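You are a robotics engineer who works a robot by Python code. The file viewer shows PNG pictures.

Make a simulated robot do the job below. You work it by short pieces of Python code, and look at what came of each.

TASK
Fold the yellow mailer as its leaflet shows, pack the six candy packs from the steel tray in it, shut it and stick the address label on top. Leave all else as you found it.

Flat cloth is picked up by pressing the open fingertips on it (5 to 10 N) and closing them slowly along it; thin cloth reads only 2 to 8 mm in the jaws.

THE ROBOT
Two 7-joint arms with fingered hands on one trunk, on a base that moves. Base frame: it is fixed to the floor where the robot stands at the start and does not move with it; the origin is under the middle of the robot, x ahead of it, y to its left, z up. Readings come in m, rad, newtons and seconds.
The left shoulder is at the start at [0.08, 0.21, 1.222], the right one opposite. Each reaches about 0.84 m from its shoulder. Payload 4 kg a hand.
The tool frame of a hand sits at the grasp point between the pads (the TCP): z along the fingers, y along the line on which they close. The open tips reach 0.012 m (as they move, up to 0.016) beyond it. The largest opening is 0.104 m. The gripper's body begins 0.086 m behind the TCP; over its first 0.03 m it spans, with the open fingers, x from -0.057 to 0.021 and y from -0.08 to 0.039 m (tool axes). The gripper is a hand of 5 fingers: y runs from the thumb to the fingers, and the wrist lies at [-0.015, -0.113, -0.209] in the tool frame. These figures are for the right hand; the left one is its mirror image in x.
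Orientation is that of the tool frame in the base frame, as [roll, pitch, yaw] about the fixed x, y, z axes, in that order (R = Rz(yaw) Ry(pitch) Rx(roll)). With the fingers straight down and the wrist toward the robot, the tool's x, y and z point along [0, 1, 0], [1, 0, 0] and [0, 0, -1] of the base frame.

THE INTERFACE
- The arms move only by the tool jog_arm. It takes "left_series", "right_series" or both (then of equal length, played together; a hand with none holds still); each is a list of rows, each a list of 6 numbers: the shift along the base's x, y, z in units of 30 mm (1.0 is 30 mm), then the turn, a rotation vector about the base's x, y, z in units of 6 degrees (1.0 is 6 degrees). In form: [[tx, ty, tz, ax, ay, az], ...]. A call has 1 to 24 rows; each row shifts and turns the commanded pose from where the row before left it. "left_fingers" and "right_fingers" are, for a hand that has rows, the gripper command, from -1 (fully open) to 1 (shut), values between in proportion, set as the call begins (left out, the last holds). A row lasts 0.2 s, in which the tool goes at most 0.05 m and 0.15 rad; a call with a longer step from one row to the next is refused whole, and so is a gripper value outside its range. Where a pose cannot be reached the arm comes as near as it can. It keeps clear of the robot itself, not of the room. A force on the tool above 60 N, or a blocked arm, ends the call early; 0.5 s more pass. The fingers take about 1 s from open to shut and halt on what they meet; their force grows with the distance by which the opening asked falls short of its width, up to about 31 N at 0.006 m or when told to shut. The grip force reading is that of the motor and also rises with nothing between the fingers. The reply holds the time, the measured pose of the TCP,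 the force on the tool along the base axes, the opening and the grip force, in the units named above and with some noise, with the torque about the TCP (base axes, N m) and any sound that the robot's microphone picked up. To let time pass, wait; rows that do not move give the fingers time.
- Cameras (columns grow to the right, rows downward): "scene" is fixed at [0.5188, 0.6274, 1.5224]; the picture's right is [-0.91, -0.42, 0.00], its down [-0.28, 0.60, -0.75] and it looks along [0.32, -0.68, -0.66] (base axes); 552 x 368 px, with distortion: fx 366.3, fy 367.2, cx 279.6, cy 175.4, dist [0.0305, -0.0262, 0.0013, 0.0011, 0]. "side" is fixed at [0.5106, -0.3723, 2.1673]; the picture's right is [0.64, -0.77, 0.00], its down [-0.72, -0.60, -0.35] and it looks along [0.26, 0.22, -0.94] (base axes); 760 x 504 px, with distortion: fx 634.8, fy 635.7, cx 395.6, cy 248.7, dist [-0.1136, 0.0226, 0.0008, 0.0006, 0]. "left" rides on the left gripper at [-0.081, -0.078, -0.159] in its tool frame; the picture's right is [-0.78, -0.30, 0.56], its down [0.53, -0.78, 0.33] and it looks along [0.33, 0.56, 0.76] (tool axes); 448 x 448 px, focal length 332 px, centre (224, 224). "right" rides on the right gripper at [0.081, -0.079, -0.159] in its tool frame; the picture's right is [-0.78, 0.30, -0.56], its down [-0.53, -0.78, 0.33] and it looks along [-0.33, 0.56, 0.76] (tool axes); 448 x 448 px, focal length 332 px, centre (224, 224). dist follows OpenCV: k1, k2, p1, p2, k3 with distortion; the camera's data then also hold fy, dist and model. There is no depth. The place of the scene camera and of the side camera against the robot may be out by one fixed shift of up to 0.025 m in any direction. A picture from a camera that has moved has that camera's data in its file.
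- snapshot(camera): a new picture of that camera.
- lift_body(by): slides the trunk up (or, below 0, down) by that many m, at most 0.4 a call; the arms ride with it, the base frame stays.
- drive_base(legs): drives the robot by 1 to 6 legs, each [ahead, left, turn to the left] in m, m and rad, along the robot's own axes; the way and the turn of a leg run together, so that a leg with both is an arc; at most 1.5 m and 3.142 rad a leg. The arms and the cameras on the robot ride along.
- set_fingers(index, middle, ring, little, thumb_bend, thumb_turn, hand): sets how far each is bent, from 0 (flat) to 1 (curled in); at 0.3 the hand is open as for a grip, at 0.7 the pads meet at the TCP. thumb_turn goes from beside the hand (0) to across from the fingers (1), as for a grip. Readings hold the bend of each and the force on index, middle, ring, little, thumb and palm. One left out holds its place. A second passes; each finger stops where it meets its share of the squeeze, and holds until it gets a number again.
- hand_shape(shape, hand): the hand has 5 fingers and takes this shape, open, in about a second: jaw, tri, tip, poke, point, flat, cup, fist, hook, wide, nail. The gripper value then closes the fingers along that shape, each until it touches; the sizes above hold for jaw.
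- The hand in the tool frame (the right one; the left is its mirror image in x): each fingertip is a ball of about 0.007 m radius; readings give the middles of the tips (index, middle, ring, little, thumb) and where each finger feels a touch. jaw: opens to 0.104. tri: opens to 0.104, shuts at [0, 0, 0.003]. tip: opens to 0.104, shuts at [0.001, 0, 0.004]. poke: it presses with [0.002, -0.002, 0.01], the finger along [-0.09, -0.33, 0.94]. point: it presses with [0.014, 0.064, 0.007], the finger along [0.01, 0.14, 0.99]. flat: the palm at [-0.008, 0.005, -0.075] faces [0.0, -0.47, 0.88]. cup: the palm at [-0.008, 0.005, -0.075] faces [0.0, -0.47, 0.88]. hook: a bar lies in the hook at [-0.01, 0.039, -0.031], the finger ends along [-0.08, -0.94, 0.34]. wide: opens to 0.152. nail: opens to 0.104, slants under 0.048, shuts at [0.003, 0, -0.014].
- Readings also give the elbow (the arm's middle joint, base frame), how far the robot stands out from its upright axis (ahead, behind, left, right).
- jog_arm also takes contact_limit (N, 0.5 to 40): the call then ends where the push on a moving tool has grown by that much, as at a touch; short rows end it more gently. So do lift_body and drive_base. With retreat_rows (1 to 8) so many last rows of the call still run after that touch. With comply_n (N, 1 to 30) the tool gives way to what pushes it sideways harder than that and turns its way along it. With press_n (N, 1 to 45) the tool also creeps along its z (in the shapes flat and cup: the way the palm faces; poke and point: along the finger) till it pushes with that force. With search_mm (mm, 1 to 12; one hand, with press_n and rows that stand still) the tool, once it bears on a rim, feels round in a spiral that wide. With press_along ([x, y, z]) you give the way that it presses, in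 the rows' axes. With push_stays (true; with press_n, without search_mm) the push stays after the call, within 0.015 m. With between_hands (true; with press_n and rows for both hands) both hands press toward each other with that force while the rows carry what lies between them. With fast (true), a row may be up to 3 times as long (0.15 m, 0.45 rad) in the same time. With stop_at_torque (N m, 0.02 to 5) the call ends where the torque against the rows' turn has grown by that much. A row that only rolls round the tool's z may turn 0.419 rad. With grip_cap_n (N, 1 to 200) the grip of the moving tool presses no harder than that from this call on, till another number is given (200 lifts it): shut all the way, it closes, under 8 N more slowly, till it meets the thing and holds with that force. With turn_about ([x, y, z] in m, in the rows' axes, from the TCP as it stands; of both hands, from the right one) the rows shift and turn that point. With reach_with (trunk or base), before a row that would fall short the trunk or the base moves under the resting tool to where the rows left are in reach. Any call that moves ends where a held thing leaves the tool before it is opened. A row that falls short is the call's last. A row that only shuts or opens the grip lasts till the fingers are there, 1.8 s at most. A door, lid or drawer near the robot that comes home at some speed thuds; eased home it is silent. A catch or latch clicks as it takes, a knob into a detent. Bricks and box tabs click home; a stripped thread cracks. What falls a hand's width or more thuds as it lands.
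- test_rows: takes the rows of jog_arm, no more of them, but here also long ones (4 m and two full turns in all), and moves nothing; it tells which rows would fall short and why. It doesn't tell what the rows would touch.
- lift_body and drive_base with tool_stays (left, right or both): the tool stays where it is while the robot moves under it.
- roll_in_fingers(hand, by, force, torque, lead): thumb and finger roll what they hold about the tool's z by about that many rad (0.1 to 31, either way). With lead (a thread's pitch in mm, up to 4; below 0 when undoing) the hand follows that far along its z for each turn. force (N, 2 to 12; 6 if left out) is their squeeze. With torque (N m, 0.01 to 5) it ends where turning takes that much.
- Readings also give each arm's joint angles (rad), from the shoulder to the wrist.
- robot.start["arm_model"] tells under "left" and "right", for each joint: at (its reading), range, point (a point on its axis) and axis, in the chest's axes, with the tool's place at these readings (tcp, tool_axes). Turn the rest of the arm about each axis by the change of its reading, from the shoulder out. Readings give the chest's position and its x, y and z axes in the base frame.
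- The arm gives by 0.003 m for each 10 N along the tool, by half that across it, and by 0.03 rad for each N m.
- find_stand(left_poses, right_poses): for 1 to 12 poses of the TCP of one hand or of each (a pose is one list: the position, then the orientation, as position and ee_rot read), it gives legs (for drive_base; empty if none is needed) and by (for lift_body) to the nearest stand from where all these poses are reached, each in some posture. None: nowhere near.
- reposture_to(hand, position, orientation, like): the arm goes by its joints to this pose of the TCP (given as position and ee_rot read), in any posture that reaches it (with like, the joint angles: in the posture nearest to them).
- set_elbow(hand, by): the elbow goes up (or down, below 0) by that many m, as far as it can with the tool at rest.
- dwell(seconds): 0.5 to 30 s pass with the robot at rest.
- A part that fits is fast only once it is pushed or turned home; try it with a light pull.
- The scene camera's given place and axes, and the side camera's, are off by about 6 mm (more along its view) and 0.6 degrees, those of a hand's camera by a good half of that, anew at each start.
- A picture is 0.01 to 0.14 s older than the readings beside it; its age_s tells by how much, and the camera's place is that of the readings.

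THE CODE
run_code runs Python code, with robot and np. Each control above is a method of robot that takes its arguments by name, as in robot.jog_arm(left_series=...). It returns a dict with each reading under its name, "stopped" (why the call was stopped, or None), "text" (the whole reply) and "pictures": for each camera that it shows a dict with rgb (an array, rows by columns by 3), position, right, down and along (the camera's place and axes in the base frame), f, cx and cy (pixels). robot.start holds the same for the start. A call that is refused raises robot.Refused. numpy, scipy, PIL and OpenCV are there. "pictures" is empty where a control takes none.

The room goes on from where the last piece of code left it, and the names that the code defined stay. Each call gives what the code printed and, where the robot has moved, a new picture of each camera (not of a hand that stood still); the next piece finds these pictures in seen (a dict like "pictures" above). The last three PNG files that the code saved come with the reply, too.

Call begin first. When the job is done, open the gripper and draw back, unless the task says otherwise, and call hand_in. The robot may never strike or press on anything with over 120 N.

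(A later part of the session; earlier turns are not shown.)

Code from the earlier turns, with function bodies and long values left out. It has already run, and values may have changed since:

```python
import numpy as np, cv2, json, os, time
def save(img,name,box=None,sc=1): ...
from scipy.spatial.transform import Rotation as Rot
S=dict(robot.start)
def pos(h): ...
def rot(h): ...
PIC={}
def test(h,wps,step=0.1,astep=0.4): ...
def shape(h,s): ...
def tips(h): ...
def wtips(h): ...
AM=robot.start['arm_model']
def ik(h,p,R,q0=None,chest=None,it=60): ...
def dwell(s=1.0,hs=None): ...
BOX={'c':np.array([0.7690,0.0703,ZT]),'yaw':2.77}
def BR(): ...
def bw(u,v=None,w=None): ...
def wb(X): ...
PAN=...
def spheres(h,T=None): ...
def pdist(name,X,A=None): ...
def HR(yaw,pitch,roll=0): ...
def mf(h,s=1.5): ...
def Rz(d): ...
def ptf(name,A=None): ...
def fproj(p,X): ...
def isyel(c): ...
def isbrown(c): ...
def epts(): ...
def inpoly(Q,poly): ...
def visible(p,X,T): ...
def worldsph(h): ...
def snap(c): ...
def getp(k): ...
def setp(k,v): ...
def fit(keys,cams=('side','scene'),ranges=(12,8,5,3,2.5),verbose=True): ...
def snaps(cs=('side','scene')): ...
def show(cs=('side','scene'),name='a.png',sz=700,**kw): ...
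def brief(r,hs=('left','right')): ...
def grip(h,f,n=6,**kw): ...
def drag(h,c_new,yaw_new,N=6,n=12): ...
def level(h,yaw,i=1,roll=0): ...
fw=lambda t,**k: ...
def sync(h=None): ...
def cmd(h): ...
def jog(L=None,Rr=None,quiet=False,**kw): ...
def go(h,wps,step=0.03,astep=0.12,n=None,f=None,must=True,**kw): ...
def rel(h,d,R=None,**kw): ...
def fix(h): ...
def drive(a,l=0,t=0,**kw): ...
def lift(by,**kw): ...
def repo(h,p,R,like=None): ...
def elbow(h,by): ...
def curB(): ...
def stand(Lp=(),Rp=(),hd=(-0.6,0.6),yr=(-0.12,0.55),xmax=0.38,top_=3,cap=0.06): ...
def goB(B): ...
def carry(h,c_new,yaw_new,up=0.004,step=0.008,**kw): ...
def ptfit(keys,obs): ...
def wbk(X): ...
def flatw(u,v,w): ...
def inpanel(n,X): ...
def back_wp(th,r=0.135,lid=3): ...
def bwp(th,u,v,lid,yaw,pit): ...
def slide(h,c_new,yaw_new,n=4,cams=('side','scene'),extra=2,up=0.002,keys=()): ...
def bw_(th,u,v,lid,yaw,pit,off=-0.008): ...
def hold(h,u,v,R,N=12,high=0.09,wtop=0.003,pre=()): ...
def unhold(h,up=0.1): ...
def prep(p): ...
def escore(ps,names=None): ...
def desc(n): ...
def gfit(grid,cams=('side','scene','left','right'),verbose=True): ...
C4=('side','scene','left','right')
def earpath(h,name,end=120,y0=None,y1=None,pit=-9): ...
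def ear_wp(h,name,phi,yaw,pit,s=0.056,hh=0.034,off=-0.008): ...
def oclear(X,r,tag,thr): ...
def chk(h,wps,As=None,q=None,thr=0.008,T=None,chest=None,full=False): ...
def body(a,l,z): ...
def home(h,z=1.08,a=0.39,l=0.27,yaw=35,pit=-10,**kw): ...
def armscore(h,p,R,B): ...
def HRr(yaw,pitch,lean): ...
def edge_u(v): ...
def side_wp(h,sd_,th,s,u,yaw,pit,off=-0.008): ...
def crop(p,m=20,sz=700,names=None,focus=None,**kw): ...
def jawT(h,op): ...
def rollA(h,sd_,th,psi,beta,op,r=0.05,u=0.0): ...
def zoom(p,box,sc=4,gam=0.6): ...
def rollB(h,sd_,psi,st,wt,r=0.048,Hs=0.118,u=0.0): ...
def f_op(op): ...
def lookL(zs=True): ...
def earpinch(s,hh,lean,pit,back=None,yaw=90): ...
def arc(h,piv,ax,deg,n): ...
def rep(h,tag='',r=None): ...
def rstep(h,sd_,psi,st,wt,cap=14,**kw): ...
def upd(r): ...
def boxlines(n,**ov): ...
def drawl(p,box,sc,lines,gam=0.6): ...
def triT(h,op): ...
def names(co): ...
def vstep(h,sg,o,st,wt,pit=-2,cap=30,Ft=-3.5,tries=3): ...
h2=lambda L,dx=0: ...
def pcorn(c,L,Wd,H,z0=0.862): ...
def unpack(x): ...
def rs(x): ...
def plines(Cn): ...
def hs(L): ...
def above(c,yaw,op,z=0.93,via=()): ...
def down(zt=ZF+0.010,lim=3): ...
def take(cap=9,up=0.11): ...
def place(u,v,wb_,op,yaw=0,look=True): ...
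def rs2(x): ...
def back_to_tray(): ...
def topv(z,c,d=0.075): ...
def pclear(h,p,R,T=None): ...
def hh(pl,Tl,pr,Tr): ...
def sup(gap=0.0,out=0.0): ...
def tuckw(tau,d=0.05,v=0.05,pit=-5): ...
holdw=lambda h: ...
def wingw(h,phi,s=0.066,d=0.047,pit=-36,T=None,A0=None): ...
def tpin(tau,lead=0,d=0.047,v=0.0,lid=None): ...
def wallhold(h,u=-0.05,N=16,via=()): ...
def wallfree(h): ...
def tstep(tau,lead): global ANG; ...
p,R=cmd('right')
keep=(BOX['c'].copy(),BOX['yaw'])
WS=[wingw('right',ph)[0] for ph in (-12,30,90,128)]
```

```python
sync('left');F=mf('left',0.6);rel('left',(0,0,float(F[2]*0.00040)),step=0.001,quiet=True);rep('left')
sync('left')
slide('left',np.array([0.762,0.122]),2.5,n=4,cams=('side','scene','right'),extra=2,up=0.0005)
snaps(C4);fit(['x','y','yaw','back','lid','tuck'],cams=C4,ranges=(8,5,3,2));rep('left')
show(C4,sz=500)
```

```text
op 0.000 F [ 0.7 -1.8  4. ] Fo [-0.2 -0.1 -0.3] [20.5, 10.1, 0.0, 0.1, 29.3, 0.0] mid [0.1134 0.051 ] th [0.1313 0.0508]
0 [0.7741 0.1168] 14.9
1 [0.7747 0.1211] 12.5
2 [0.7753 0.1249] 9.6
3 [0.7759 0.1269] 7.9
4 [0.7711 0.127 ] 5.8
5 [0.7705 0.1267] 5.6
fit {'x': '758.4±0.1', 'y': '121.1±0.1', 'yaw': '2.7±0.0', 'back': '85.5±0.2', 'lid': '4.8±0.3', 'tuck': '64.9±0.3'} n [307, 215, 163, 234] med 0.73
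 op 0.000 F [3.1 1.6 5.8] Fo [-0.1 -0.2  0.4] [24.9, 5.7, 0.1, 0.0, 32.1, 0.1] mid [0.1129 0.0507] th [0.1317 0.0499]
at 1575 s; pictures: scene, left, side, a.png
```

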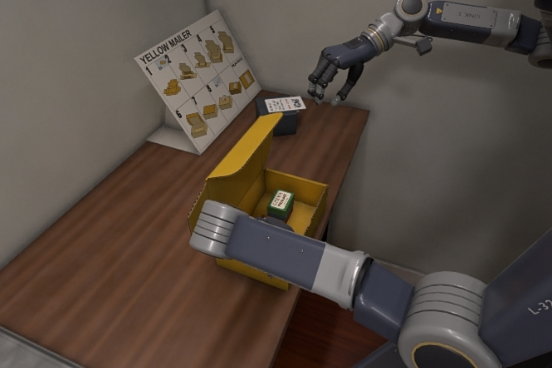

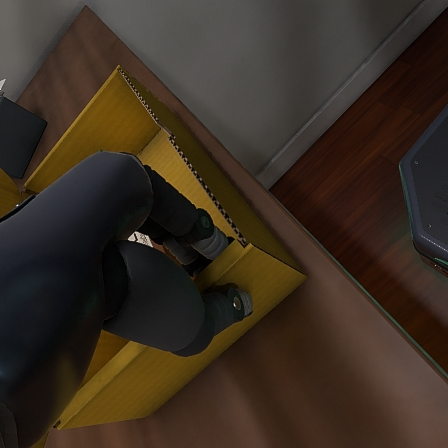

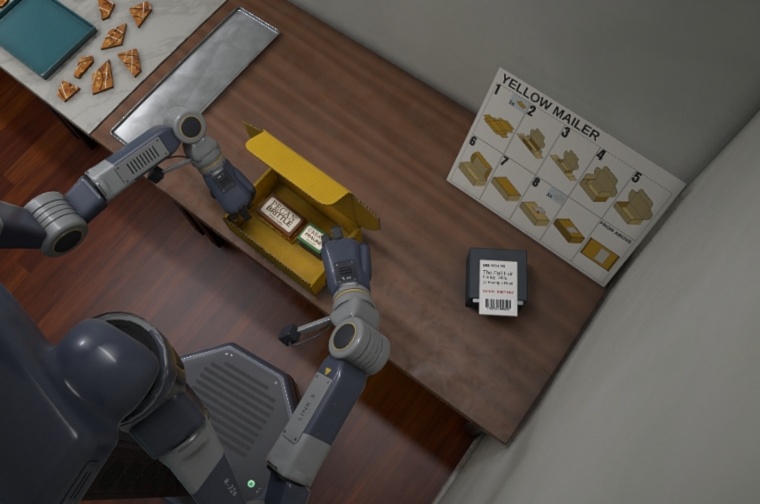

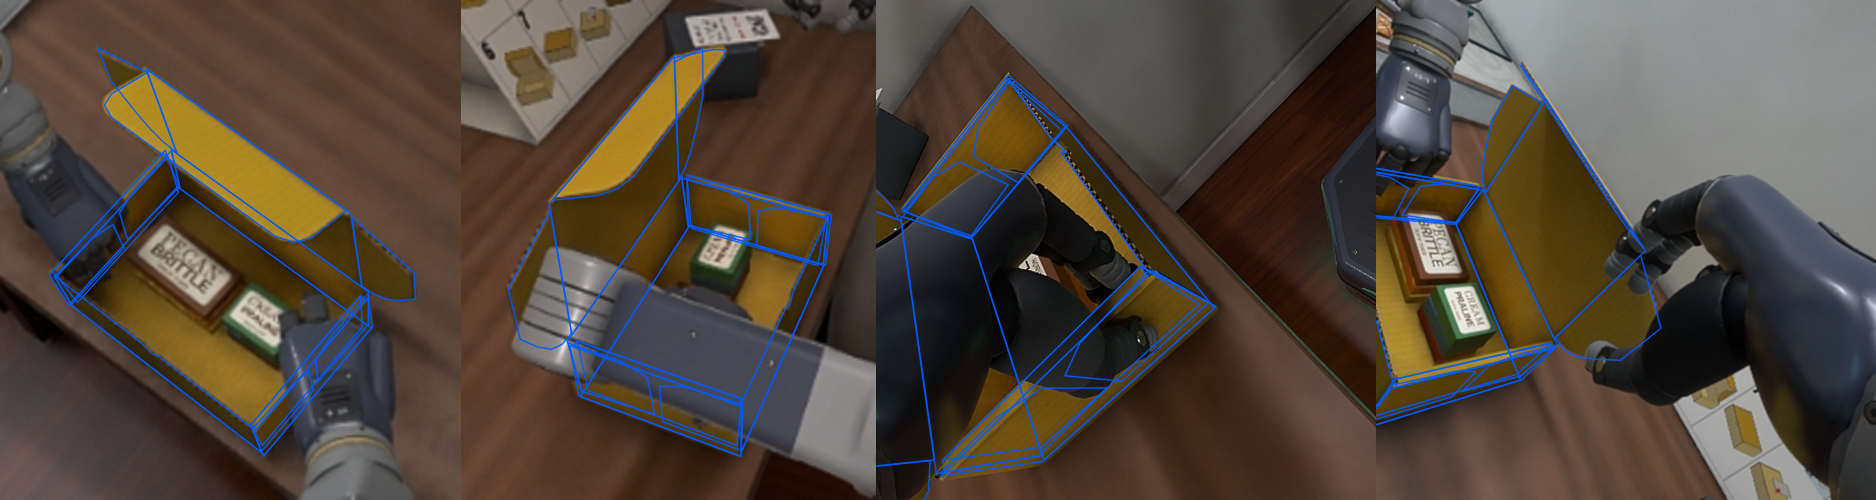

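```python
print(np.round(BR().T@rot('left'),2))
sync('left');rel('left',(0,0,0.002),quiet=True)
go('left',(bw(-0.05,0.1205,0.055),HR(-90,0)),step=0.002,astep=0.04,f=f_op(0.028),quiet=True);rep('left')
rel('left',(0,0,0.07),step=0.01,quiet=True)
go('left',[(bw(-0.13,0.12,0.24),HR(-70,-5))],quiet=True)
go('right',[(bw(-0.14,-0.17,0.27),HR(40,-20))],quiet=True)
goB([0.295,-0.04,0.38,1.34])
snaps(C4);fit(['x','y','yaw','back','lid','tuck','wingL','wingR'],cams=C4,ranges=(6,4,3,2))
via=[(bw(-0.09,0.12,0.2),HR(-80,0))]
chk('left',via+[(bw(-0.048,0.1195,0.052),HR(-90,0))],thr=0.012,T=triT('left',0.03),full=True)
test('left',via+[(bw(-0.048,0.1195,0.052),HR(-90,0))])
w0=wingw('right',-14)[0]
pr=[(bw(-0.02,-0.24,0.2),HR(70,-30)),(w0[0]+BR()@[0,-0.04,0.02],w0[1]),w0]
chk('right',pr,thr=0.012,T=triT('right',0.002),full=True)
test('right',pr+[wingw('right',ph)[0] for ph in (30,60,90,128)])
```

```text
[[ 0.98 -0.22  0.01]
 [-0.22 -0.98 -0.  ]
 [ 0.01  0.   -1.  ]]
 op 0.029 F [ 0.1 -0.3 -0.1] Fo [-0.1 -0.2 -0.2] [0.1, 0.1, 0.0, 0.0, 0.0, 0.1] mid [0.0979 0.0482] th [0.1399 0.0495]
t=1587.3 L p=[0.6187 0.1274 1.0997] F=[-0.4 -0.5 -0.1] w=0.0291 ff=[0.0, 0.0, 0.1, 0.1, 0.0, 0.0] | R p=[ 0.674  -0.1523  1.1271] F=[0.2 0.3 0.5] w=0.0350 ff=[0.0, 0.1, 0.0, 0.0, 0.1, 0.1] 
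t=1588.7 L p=[0.6185 0.1276 1.0297] F=[-0.2  1.1  0.6] w=0.0291 ff=[0.0, 0.1, 0.1, 0.1, 0.1, 0.1] | R p=[ 0.6766 -0.1516  1.0569] F=[ 0.7 -0.3  0.1] w=0.0350 ff=[0.1, 0.0, 0.1, 0.0, 0.1, 0.0] 
chest [0.2939, -0.0403, 1.3416]
stand [ 0.29   -0.0398  0.381   1.3416]
fit {'x': '756.6±0.1', 'y': '121.3±0.1', 'yaw': '2.6±0.0', 'back': '86.0±0.2', 'lid': '3.8±0.3', 'tuck': '65.4±0.3', 'wingL': '1.9±0.5', 'wingR': '-0.6±0.5'} n [330, 369, 163, 306] med 0.77
0 [0.661 0.237 1.06 ]  [ 0.3  0.7 -0.4  1.5  1.  -2.  -1.2] {}
1 [0.703 0.238 0.912]  [ 0.3  0.7 -0.5  1.   1.  -1.7 -1.7] {'front': 'index2:10', 'sideL': 'thumb3:11', 'spL': 'ring2:10', 'inL': 'ring2:10'}
every row is in reach
left fingertips at the last pose, as now bent (base frame): [[0.695, 0.217, 0.907], [0.712, 0.218, 0.907], [0.728, 0.246, 0.966], [0.739, 0.249, 0.973], [0.702, 0.26, 0.908]]
0 [ 0.748 -0.119  1.06 ]  [-1.2 -0.8  1.5  1.9 -1.4  1.1  2. ] {}
1 [ 0.886 -0.074  1.018] ERR0.093 [-1.9 -1.   1.6  1.1 -0.8  1.3  1.5] {'wall': 'arm:23'}
2 [ 0.884 -0.034  0.998] ERR0.111 [-1.9 -0.9  1.6  1.1 -0.9  1.2  1.5] {'wall': 'arm:33'}
every row is in reach
right fingertips at the last pose, as now bent (base frame): [[0.801, 0.042, 1.009], [0.819, 0.038, 1.009], [0.819, -0.026, 1.039], [0.828, -0.032, 1.043], [0.8, 0.0, 0.981]]
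at 1589 s; pictures: scene, right, left, side
```

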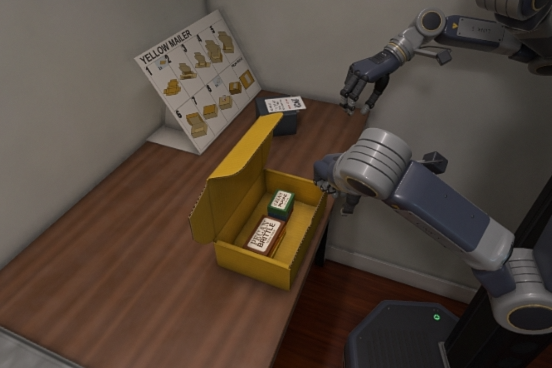

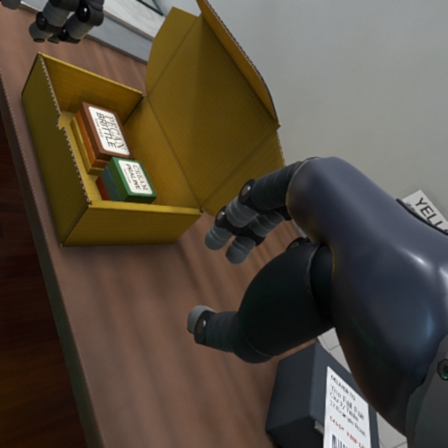

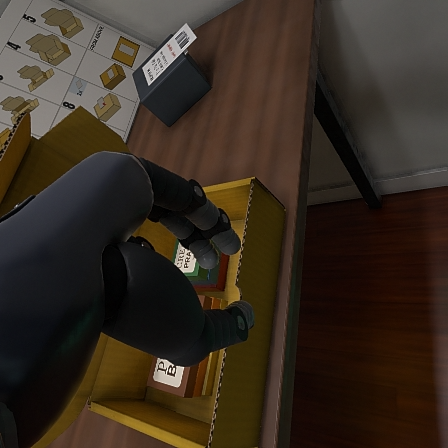

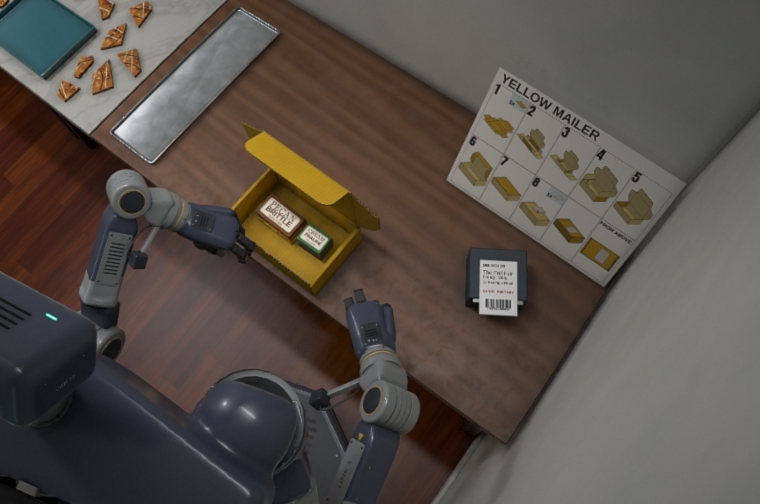

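```python
print(S['right_joint angles'],S['right_elbow'],AM['right']['range'],S['stands out'])
q=np.array(S['right_joint angles']);qs=np.array([0.9,0.4,-0.8,1.7,1.0,-1.4,-0.6])
qq,e,pts=ik('right',pos('right'),rot('right'),qs);print(np.round(qq,2),e,np.round(pts[3],3))
chk('right',pr,q=qq,thr=0.012,T=triT('right',0.002),full=True)
```

```text
[-0.639, -0.925, 1.066, 2.299, -1.689, 0.913, 2.306] [0.2984, -0.4063, 1.169] [[-1.8675, 1.8675], [-1.15192, 2.16421], [-2.56563, 2.56563], [0.03491, 2.56563], [-2.86234, 2.86234], [-2.00713, 2.00713], [-3.00197, 3.00197]] [0.43, 0.27, 0.276, 0.415]
[ 1.51 -0.24 -0.46  2.29  0.96 -1.91 -1.2 ] 3.403742667067109e-05 [ 0.397 -0.129  1.055]
0 [ 0.748 -0.119  1.06 ]  [ 1.4  0.2 -0.7  1.9  1.3 -1.7 -1.2] {}
1 [ 0.886 -0.074  1.018]  [ 0.8  0.9 -0.7  0.7  1.8 -1.7 -1.7] {}
2 [ 0.884 -0.034  0.998]  [ 0.7  0.9 -0.7  0.7  1.8 -1.6 -1.8] {}
at 1589 s; pictures: none, as the robot has not moved
```

```python
elbow('right',-0.1)
wallhold('left',u=-0.048,N=22,via=via)
snaps(C4);fit(['x','y','yaw','back','lid','tuck','wingR'],cams=C4,ranges=(6,4,3,2))
w0=wingw('right',-14)[0]
pr=[(bw(-0.02,-0.24,0.2),HR(70,-30)),(w0[0]+BR()@[0,-0.04,0.02],w0[1]),w0]
go('right',pr[:1],f=f_op(0.002),quiet=True);print(S['right_elbow'],S['right_joint angles'])
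r=test('right',pr[1:]+[wingw('right',ph)[0] for ph in (30,60,90,128)])
chk('right',[(bw(0.05,-0.23,0.18),HR(85,-33))]+pr[1:],thr=0.012,T=triT('right',0.002),full=True)
```

```text
right elbow [0.3205, -0.2549, 1.0731] [-0.113, -0.422, 0.909, 2.299, -1.908, 1.48, 2.159]
pinch op 0.002 F [-2.1  0.4  1. ] Fo [-0.2 -0.1  0. ] [14.6, 13.9, 0.1, 0.0, 28.9, 0.0] mid [0.1127 0.0485] th [0.1307 0.0493]
press op 0.003 F [-4.8  1.  21.5] Fo [-0.3 -0.1  0.1] [16.7, 15.4, 0.0, 0.0, 33.5, 0.0] mid [0.1133 0.0487] th [0.1312 0.0494]
fit {'x': '756.1±0.1', 'y': '122.0±0.1', 'yaw': '2.6±0.0', 'back': '85.9±0.2', 'lid': '3.9±0.3', 'tuck': '65.7±0.3', 'wingR': '0.1±0.5'} n [350, 229, 173, 301] med 0.59
[0.4928, -0.1555, 1.0464] [-0.152, 0.243, 1.07, 1.871, -2.077, 1.998, 1.857]
every row is in reach
right fingertips at the last pose, as now bent (base frame): [[0.794, 0.028, 0.996], [0.811, 0.021, 0.996], [0.816, -0.024, 1.041], [0.825, -0.032, 1.046], [0.802, 0.022, 0.997]]
0 [ 0.816 -0.105  1.04 ]  [ 0.3  0.5  0.5  1.4 -2.1  2.   1.7] {}
1 [ 0.885 -0.073  1.018]  [ 0.4  0.8  0.3  0.7 -2.2  2.   1.3] {}
2 [ 0.883 -0.033  0.998]  [ 0.3  0.8  0.3  0.6 -2.2  1.9  1.3] {}
at 1605 s; pictures: scene, right, left, side
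```

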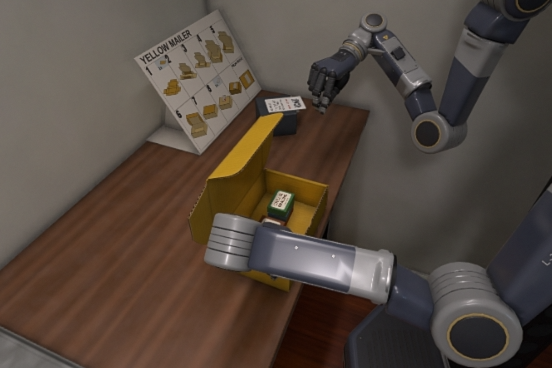

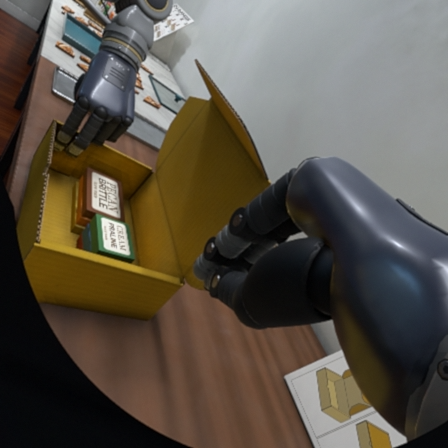

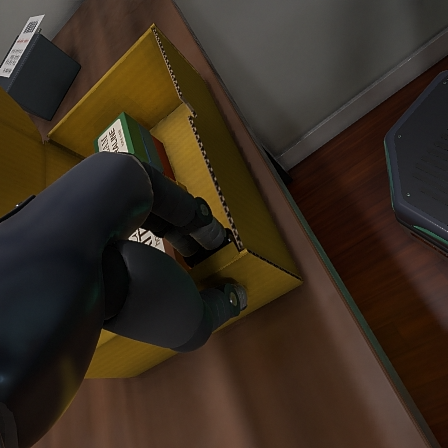

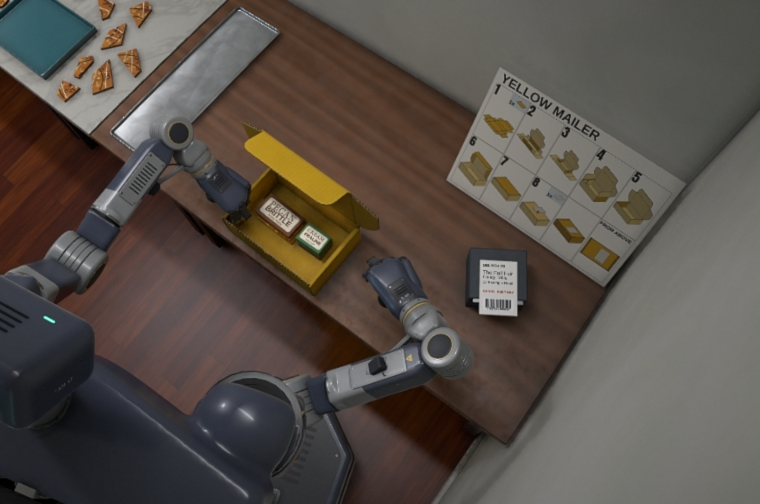

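```python
import inspect
snaps(C4);show(C4,sz=500)
save(hs([PIC['left']['rgb'],PIC['right']['rgb']]),'b.png')
save(hs([PIC['scene']['rgb'],PIC['side']['rgb']]),'c.png')
print(pr)
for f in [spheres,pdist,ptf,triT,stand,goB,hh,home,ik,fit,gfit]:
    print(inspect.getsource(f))
print(PAN)
```

```text
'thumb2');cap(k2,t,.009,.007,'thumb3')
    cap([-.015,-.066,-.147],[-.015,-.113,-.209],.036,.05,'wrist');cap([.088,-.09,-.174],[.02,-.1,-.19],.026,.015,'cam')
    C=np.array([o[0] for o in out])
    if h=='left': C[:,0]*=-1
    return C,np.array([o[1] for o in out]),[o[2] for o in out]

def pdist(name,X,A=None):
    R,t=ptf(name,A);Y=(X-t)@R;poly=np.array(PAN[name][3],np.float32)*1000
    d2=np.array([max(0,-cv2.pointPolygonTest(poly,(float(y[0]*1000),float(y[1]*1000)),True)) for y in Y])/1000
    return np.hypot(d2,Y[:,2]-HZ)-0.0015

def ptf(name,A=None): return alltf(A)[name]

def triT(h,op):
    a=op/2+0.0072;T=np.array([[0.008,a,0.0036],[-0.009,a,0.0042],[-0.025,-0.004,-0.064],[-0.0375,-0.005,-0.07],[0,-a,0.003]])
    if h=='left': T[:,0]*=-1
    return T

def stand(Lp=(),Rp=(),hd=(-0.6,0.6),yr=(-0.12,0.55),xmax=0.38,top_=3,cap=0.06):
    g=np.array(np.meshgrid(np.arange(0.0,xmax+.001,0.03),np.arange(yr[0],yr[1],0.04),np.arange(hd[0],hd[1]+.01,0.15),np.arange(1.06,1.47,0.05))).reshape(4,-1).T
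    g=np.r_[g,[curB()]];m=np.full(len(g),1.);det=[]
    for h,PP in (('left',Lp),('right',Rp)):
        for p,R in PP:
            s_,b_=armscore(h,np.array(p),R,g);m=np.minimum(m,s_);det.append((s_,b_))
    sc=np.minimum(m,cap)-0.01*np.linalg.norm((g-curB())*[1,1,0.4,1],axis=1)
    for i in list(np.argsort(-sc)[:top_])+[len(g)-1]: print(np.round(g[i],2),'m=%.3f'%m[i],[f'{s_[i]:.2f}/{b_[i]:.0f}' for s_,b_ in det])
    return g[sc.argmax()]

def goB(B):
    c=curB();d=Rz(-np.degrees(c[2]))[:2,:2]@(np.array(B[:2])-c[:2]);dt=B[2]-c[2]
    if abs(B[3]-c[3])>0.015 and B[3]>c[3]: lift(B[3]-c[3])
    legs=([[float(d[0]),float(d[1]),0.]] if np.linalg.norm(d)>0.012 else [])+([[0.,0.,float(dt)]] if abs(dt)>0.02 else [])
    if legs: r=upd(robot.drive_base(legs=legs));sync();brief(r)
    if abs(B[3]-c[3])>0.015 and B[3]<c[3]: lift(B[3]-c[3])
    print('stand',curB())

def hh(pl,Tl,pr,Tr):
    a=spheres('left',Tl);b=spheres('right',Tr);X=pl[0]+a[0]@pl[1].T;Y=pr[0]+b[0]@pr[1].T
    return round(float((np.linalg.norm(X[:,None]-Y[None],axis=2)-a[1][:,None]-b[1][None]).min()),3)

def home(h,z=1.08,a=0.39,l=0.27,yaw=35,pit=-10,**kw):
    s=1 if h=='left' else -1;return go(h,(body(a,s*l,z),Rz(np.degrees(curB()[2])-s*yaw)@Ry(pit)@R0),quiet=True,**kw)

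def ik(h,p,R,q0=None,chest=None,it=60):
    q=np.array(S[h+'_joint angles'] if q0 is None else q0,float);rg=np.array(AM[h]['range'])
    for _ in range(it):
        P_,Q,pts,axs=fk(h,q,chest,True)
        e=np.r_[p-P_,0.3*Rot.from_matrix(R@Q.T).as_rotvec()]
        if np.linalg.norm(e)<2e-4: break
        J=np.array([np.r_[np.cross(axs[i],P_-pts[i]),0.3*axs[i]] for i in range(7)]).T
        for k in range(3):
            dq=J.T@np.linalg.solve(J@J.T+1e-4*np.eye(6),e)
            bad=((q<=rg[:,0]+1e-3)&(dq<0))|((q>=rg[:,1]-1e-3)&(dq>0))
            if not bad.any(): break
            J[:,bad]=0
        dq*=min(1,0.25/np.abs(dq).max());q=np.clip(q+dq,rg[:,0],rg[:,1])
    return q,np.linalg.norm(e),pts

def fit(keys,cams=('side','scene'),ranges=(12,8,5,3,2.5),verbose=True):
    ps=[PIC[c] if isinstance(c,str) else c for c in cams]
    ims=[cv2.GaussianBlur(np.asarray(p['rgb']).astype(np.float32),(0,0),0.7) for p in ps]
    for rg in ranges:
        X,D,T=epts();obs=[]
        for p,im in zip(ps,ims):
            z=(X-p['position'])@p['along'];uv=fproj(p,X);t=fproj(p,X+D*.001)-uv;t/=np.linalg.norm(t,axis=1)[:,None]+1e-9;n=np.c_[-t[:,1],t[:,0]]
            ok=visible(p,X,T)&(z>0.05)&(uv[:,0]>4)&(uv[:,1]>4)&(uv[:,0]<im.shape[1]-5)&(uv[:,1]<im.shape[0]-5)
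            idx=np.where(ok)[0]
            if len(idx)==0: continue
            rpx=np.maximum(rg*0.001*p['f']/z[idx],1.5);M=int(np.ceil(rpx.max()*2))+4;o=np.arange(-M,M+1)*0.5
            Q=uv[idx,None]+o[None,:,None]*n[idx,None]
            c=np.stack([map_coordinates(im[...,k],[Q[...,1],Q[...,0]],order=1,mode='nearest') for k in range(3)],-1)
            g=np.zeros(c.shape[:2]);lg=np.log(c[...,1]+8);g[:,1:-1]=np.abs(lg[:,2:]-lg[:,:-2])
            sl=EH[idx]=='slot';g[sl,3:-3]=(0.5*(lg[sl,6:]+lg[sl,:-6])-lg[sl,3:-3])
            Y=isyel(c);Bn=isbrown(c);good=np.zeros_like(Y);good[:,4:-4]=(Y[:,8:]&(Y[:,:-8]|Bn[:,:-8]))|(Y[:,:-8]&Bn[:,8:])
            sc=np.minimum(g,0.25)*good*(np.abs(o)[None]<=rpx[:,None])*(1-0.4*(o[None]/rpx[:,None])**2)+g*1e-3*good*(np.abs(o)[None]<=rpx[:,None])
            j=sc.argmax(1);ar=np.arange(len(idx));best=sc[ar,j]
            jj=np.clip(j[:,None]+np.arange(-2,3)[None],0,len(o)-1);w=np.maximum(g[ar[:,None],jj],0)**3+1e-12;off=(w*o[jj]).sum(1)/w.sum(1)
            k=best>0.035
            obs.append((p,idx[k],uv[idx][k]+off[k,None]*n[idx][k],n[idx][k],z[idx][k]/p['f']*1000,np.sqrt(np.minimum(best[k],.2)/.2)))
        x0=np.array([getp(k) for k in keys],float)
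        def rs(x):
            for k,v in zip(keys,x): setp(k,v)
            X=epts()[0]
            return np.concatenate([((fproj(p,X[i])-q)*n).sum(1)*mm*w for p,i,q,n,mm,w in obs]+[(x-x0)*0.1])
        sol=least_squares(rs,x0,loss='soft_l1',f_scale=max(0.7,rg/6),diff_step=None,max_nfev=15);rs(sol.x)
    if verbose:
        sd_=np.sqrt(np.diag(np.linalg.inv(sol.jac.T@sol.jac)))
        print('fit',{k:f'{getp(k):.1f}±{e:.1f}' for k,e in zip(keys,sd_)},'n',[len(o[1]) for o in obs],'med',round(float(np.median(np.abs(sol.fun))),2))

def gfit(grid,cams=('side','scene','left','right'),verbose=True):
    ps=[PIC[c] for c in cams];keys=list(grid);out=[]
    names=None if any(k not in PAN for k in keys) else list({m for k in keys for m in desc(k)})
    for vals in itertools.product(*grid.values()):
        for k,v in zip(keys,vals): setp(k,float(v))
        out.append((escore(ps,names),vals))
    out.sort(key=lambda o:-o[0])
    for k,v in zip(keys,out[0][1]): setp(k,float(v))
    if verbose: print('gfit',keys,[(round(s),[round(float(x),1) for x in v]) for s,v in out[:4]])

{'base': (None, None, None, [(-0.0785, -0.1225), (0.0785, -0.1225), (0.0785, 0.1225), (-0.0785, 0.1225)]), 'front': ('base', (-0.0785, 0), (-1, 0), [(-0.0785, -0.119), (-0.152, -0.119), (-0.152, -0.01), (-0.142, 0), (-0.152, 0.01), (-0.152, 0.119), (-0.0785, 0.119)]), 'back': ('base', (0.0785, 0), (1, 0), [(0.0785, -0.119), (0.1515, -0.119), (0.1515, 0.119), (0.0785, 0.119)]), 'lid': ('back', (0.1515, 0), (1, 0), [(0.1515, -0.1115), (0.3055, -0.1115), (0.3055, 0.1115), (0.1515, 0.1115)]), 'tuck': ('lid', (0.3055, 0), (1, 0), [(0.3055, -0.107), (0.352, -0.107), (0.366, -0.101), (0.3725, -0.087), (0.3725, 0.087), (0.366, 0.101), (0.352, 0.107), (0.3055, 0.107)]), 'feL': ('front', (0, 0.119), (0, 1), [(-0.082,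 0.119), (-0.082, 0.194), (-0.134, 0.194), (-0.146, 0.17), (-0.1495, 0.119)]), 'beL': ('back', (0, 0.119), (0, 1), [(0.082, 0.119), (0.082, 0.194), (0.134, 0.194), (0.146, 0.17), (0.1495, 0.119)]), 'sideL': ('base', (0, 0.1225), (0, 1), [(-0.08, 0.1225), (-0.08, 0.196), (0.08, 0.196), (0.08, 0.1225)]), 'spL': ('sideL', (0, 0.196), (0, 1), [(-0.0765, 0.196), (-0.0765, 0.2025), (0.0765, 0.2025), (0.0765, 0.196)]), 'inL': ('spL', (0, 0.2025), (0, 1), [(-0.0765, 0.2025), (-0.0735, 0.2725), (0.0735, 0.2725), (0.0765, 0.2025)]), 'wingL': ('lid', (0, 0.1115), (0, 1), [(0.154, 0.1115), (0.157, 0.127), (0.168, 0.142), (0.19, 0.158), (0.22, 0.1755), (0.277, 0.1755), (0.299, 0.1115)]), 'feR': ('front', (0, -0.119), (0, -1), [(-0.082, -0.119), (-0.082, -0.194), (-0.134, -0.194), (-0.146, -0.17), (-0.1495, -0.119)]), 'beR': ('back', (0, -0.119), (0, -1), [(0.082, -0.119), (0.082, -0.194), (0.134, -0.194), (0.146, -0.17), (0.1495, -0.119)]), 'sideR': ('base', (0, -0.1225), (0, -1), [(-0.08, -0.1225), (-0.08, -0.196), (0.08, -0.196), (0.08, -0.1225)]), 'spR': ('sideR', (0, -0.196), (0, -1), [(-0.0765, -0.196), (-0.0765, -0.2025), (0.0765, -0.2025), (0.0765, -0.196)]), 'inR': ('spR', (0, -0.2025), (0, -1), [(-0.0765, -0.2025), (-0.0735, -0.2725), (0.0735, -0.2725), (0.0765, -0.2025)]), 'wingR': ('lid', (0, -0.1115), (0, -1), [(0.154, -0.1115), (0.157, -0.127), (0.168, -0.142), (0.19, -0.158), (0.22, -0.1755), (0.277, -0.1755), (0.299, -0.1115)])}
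at 1605 s; pictures: a.png, b.png, c.png
```

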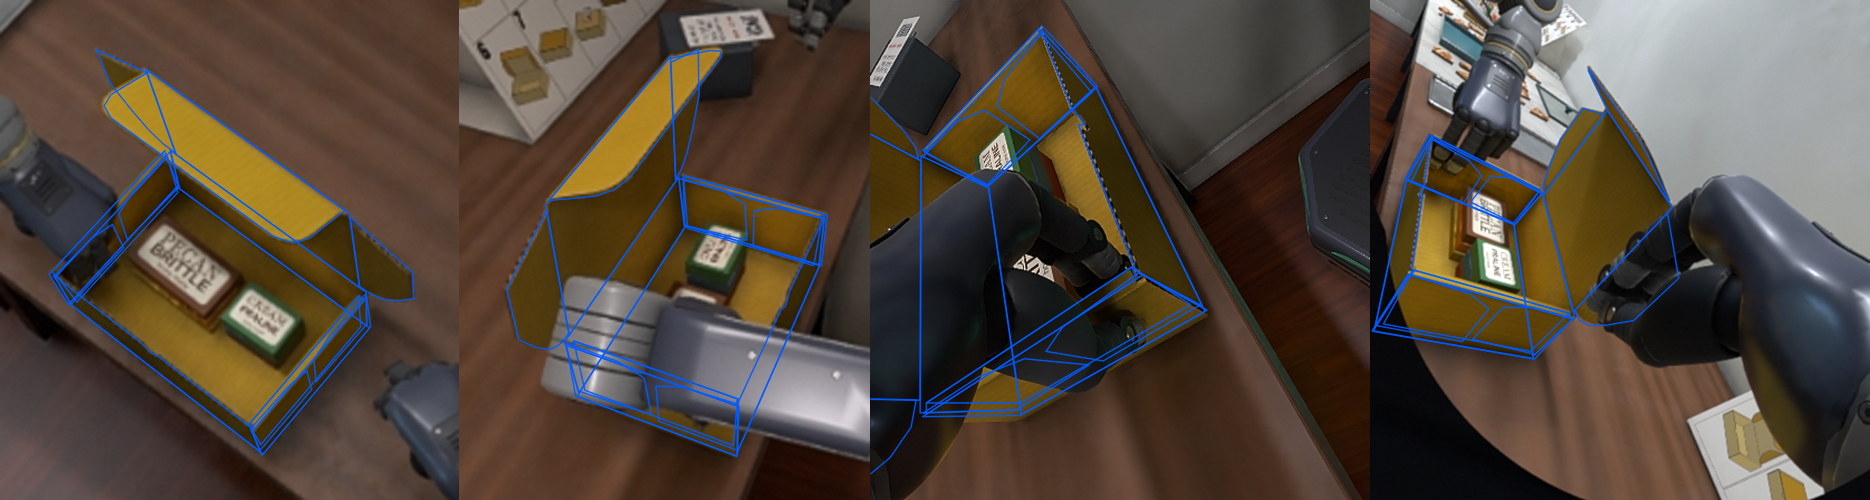

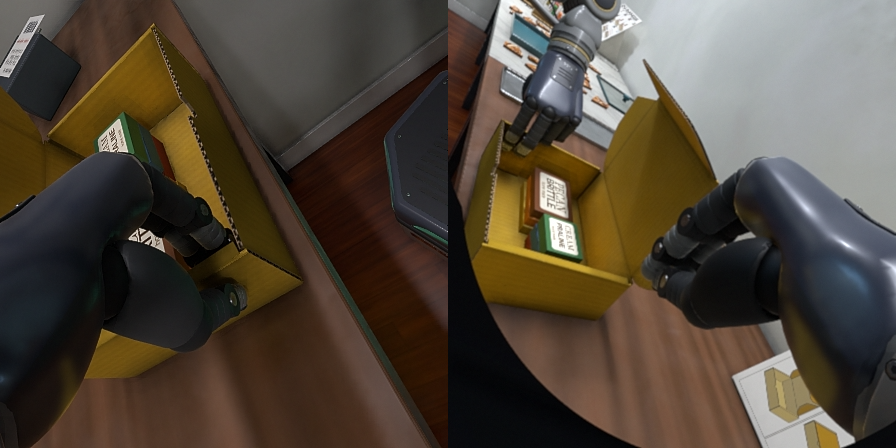

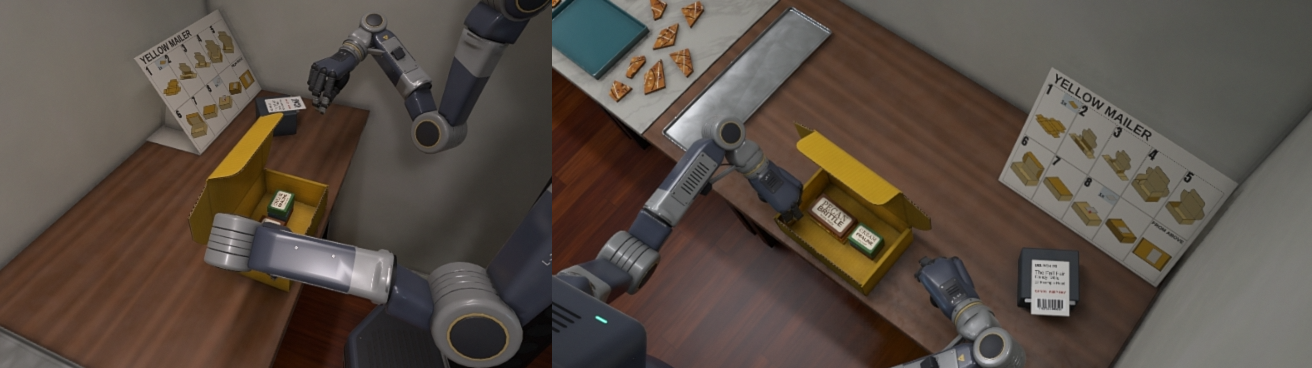

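```python
print([ (np.round(wb(p),3)) for p,R in pr])
Tr=triT('right',0.002)
phis=[-14,0,15,30,45,60,75,90,105,115,125]
W=[wingw('right',ph) for ph in phis]
for ph,w in zip(phis,W): print(ph,np.round(wb(w[0][0]),3),w[1],round(w[2],4))
app=[(bw(0.05,-0.23,0.18),HR(85,-33))]+pr[1:]
chk('right',app+[w[0] for w in W],As=[{}]*len(app)+[{'wingR':max(ph,0)} for ph in phis],T=Tr,full=True)
test('right',app+[w[0] for w in W[1:]]);
```

```text
[array([-0.02, -0.24,  0.2 ]), array([ 0.12 , -0.201,  0.158]), array([ 0.12 , -0.161,  0.138])]
-14 [ 0.12  -0.161  0.138] index1 0.0145
0 [ 0.105 -0.166  0.138] index1 0.01
15 [ 0.09  -0.167  0.138] index1 0.0085
30 [ 0.078 -0.165  0.138] index2 0.0085
45 [ 0.066 -0.16   0.138] index2 0.008
60 [ 0.056 -0.152  0.139] index2 0.008
75 [ 0.049 -0.142  0.139] index2 0.008
90 [ 0.044 -0.13   0.139] index2 0.008
105 [ 0.042 -0.119  0.139] middle3 0.008
115 [ 0.042 -0.112  0.139] middle3 0.01
125 [ 0.043 -0.106  0.139] middle3 0.012
0 [ 0.816 -0.105  1.04 ]  [ 0.3  0.5  0.5  1.4 -2.1  2.   1.7] {}
1 [ 0.885 -0.073  1.018]  [ 0.4  0.8  0.3  0.7 -2.2  2.   1.3] {}
2 [ 0.883 -0.033  0.998]  [ 0.3  0.8  0.3  0.6 -2.2  1.9  1.3] {}
3 [ 0.883 -0.033  0.998]  [ 0.3  0.8  0.3  0.6 -2.2  1.9  1.3] {}
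4 [ 0.868 -0.039  0.998]  [ 0.3  0.7  0.4  0.8 -2.2  1.9  1.4] {'wingR': 'index1:-1'}
5 [ 0.854 -0.041  0.998]  [ 0.3  0.7  0.4  0.9 -2.1  1.9  1.4] {'wingR': 'index1:-1'}
6 [ 0.841 -0.04   0.998]  [ 0.3  0.6  0.4  1.  -2.1  1.9  1.5] {'wingR': 'index2:-1'}
7 [ 0.829 -0.035  0.998]  [ 0.2  0.5  0.4  1.1 -2.1  1.9  1.5] {'wingR': 'index2:-1'}
8 [ 0.819 -0.027  0.999]  [ 0.2  0.5  0.4  1.2 -2.1  1.8  1.6] {'wingR': 'index2:-1'}
9 [ 0.811 -0.018  0.999]  [ 0.1  0.4  0.5  1.3 -2.   1.8  1.6] {'wingR': 'index2:-1'}
10 [ 0.806 -0.006  0.999]  [ 0.1  0.3  0.5  1.4 -2.   1.7  1.6] {'wingR': 'index2:-1'}
11 [0.804 0.006 0.999]  [ 0.   0.3  0.5  1.4 -2.   1.6  1.7] {'wingR': 'middle3:-1'}
12 [0.803 0.012 0.999]  [-0.   0.2  0.5  1.5 -2.   1.5  1.7] {'wingR': 'middle3:-1'}
13 [0.804 0.018 0.999]  [-0.   0.2  0.5  1.5 -2.   1.4  1.8] {'wingR': 'middle3:-1'}
every row is in reach
right fingertips at the last pose, as now bent (base frame): [[0.794, 0.026, 0.996], [0.811, 0.019, 0.996], [0.816, -0.026, 1.041], [0.826, -0.033, 1.046], [0.801, 0.02, 0.997]]
at 1605 s; pictures: scene, side
```

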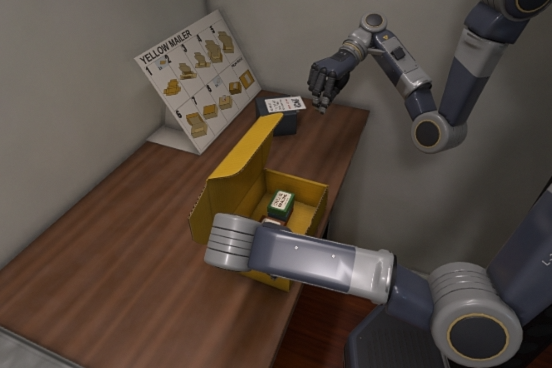

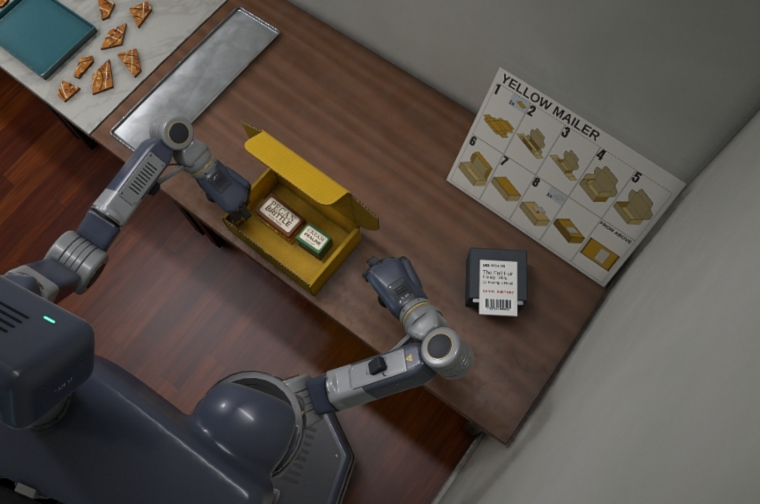

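```python
def dens(wps,n=4):
    out=[]
    for (p0,Ra),(p1,Rb) in zip(wps[:-1],wps[1:]):
        rv=Rot.from_matrix(Rb@Ra.T).as_rotvec()
        for s in np.arange(1,n+1)/n: out.append((p0+(p1-p0)*s,Rot.from_rotvec(rv*s).as_matrix()@Ra))
    return out
chk('right',dens([cmd('right')]+app),T=Tr,thr=0.015)
r=go('right',app,step=0.02,astep=0.1,contact_limit=3);print(r['bad'],S['right_joint angles'],S['right_elbow'])
fix('right');rep('right','behind')
snaps(C4);show(C4,sz=500)
```

```text
0 [ 0.764 -0.115  1.055]  q4 1.8 q6 2.0 {}
1 [ 0.782 -0.112  1.05 ]  q4 1.6 q6 2.0 {}
2 [ 0.799 -0.109  1.045]  q4 1.5 q6 2.0 {}
3 [ 0.816 -0.105  1.04 ]  q4 1.4 q6 2.0 {}
4 [ 0.834 -0.097  1.035]  q4 1.2 q6 2.0 {}
5 [ 0.851 -0.089  1.029]  q4 1.1 q6 2.0 {}
6 [ 0.868 -0.081  1.024]  q4 0.9 q6 2.0 {}
7 [ 0.885 -0.073  1.018]  q4 0.7 q6 2.0 {}
8 [ 0.885 -0.063  1.013]  q4 0.7 q6 1.9 {}
9 [ 0.884 -0.053  1.008]  q4 0.7 q6 1.9 {}
10 [ 0.884 -0.043  1.003]  q4 0.7 q6 1.9 {'wingR': 'index1:15'}
11 [ 0.883 -0.033  0.998]  q4 0.6 q6 1.9 {'wingR': 'index1:15'}
t=1613.2 R p=[ 0.8871 -0.0323  0.9984] F=[-0.2  0.3  0.4] w=0.0001 ff=[0.0, 0.1, 0.0, 0.1, 0.0, 0.0] 
False [0.401, 0.803, 0.136, 0.653, -2.016, 1.826, 1.361] [0.648, -0.2055, 1.1172]
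behind op 0.000 F [-0.4 -0.  -0.2] Fo [-5.6  1.4 21.5] [0.0, 0.1, 0.0, 0.0, 0.1, 0.1] mid [-0.168   0.1348] th [-0.1545  0.147 ]
at 1615 s; pictures: scene, right, side, a.png
```

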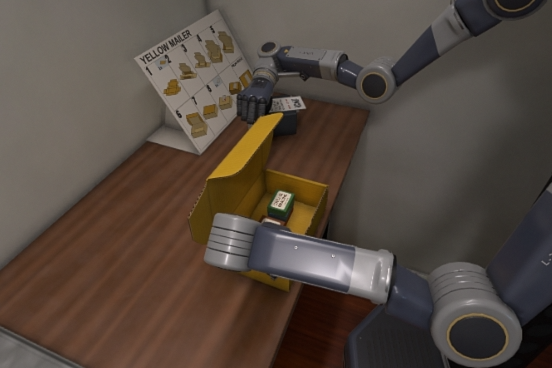

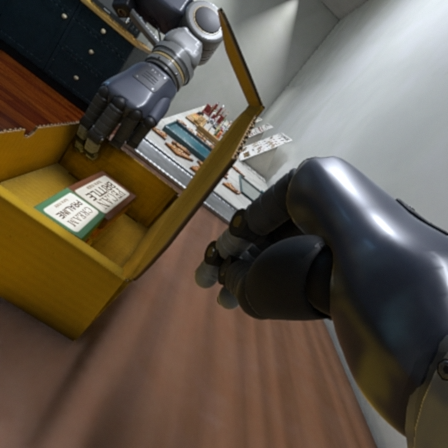

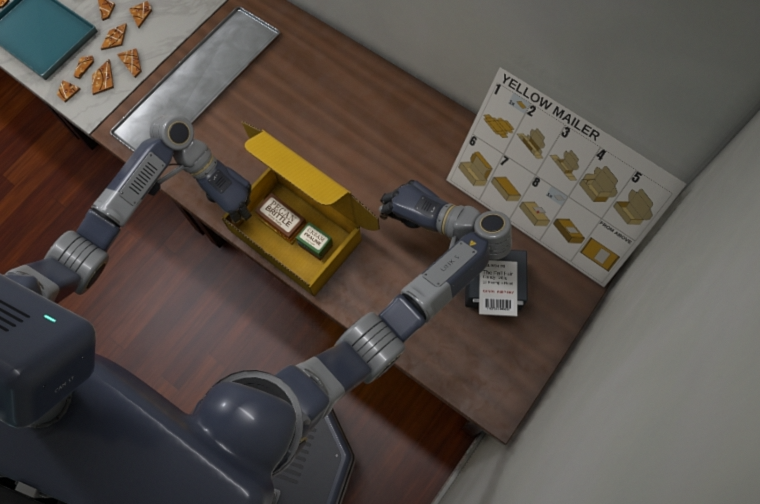

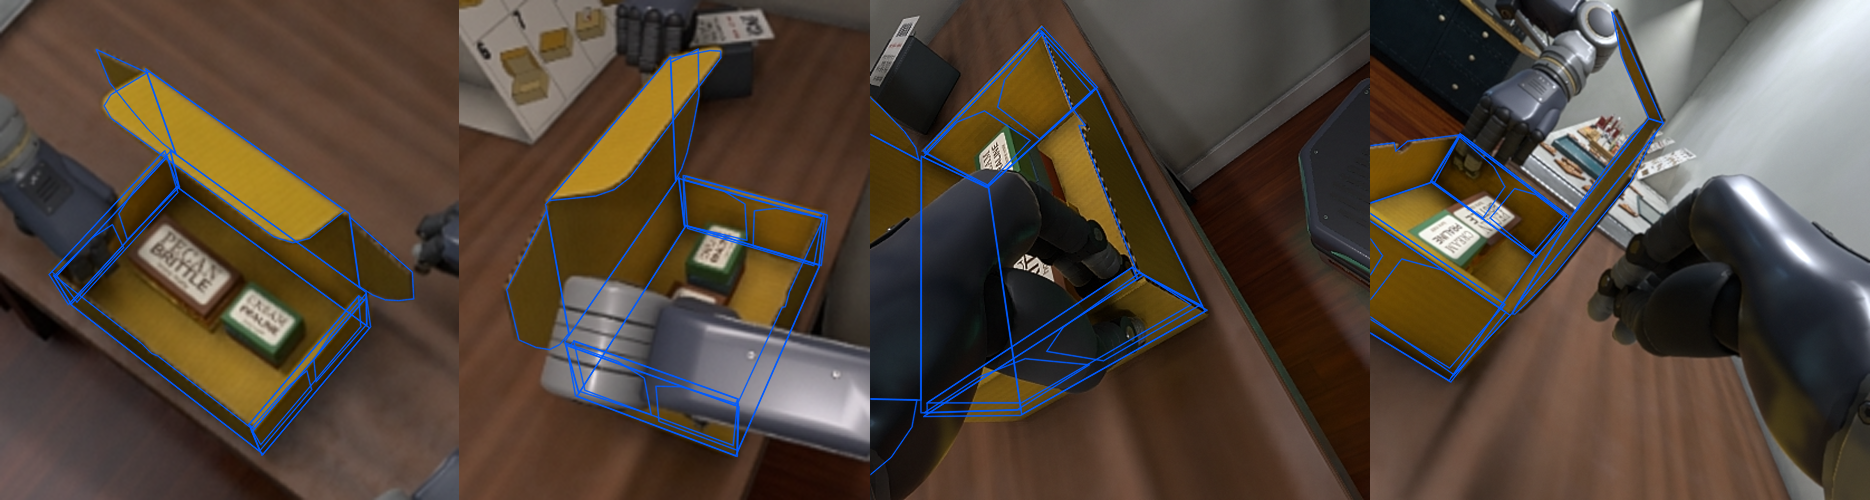

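```python
print(tips('right'),wb(wtips('right')),S['right_finger bends'] if 'right_finger bends' in S else [k for k in S if 'right' in k])
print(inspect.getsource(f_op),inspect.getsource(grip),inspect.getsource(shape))
print(S['text'])
```

```text
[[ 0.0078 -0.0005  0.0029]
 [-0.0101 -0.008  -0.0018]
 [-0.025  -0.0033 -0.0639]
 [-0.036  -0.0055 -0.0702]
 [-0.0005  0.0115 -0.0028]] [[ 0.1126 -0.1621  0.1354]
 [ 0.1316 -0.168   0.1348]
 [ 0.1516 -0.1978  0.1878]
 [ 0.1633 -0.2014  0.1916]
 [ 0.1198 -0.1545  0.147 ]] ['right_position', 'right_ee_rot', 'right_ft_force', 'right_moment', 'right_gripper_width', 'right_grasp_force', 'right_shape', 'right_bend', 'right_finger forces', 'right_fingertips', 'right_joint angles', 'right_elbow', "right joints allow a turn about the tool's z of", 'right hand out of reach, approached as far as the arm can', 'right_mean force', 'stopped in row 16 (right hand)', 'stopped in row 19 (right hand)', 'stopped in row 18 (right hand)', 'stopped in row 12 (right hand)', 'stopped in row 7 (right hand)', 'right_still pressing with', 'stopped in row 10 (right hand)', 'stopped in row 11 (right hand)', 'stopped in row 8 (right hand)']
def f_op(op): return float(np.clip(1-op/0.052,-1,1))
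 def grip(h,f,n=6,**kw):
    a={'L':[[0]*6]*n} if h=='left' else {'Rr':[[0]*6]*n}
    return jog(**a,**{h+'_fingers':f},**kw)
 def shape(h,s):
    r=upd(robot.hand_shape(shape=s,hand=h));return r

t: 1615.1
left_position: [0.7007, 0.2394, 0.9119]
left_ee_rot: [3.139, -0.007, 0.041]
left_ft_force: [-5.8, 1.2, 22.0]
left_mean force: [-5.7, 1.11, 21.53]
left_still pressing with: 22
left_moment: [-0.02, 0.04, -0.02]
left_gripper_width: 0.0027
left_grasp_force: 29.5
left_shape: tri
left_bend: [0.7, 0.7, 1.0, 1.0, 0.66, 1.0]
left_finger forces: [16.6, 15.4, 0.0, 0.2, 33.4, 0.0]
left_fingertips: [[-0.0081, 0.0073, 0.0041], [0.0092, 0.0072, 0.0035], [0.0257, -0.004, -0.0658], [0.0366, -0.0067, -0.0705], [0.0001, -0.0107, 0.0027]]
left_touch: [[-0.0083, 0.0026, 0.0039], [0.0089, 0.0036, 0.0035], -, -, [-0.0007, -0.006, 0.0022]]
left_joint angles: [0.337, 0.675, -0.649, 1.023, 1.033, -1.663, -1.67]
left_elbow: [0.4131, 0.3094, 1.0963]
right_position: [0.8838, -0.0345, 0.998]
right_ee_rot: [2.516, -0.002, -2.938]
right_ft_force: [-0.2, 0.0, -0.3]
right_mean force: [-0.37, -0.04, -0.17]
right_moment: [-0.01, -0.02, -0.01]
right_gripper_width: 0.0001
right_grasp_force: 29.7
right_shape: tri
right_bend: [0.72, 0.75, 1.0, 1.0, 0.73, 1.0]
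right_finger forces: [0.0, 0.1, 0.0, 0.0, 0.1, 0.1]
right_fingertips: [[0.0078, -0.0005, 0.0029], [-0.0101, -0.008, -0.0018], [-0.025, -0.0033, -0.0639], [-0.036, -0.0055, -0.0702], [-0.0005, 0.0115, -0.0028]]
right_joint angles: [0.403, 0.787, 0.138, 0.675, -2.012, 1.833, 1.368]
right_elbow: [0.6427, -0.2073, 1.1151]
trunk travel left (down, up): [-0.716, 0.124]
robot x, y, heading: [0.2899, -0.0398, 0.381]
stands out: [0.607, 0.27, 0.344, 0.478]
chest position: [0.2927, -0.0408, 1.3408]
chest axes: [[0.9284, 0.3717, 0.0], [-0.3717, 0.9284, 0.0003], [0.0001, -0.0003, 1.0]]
at 1615 s; pictures: none, as the robot has not moved
```

```python
grip('right',f_op(0.016),n=6,quiet=True);print(tips('right'))
grip('right',f_op(0.005),n=6,quiet=True);dwell(0.5);print(tips('right'),S['right_gripper_width'],S['right_grasp_force'],S['right_finger forces'])
Tr=tips('right')
phis=[0,10,20,30,40,50,60,70,80,90,100,110,118,125]
W=[wingw('right',ph,T=Tr) for ph in phis]
for ph,w in zip(phis,W): print(ph,np.round(wb(w[0][0]),3),w[1],round(w[2],4))
```

```text
[[ 0.0072 -0.0012 -0.0014]
 [-0.0102 -0.0046 -0.0052]
 [-0.0245 -0.0069 -0.056 ]
 [-0.0355 -0.0085 -0.0608]
 [ 0.      0.0106 -0.0068]]
[[ 0.008  -0.0002  0.0015]
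 [-0.01   -0.0054 -0.0041]
 [-0.0245 -0.0069 -0.056 ]
 [-0.037  -0.0098 -0.0609]
 [-0.0007  0.0101 -0.0035]] 0.0021 0.1 [0.0, 0.1, 0.0, 0.0, 0.0, 0.1]
0 [ 0.104 -0.158  0.142] index1 0.0105
10 [ 0.095 -0.159  0.142] index1 0.01
20 [ 0.086 -0.159  0.142] index1 0.0095
30 [ 0.078 -0.157  0.142] index2 0.009
40 [ 0.07  -0.155  0.142] index2 0.009
50 [ 0.063 -0.151  0.142] index2 0.0095
60 [ 0.057 -0.145  0.142] index2 0.0095
70 [ 0.052 -0.139  0.142] index2 0.0095
80 [ 0.047 -0.132  0.142] thumb3 0.0095
90 [ 0.045 -0.125  0.142] thumb3 0.011
100 [ 0.043 -0.118  0.142] thumb3 0.012
110 [ 0.042 -0.111  0.142] thumb3 0.013
118 [ 0.043 -0.105  0.142] thumb3 0.0135
125 [ 0.043 -0.102  0.142] ring1 0.016
at 1624 s; pictures: scene, side
```

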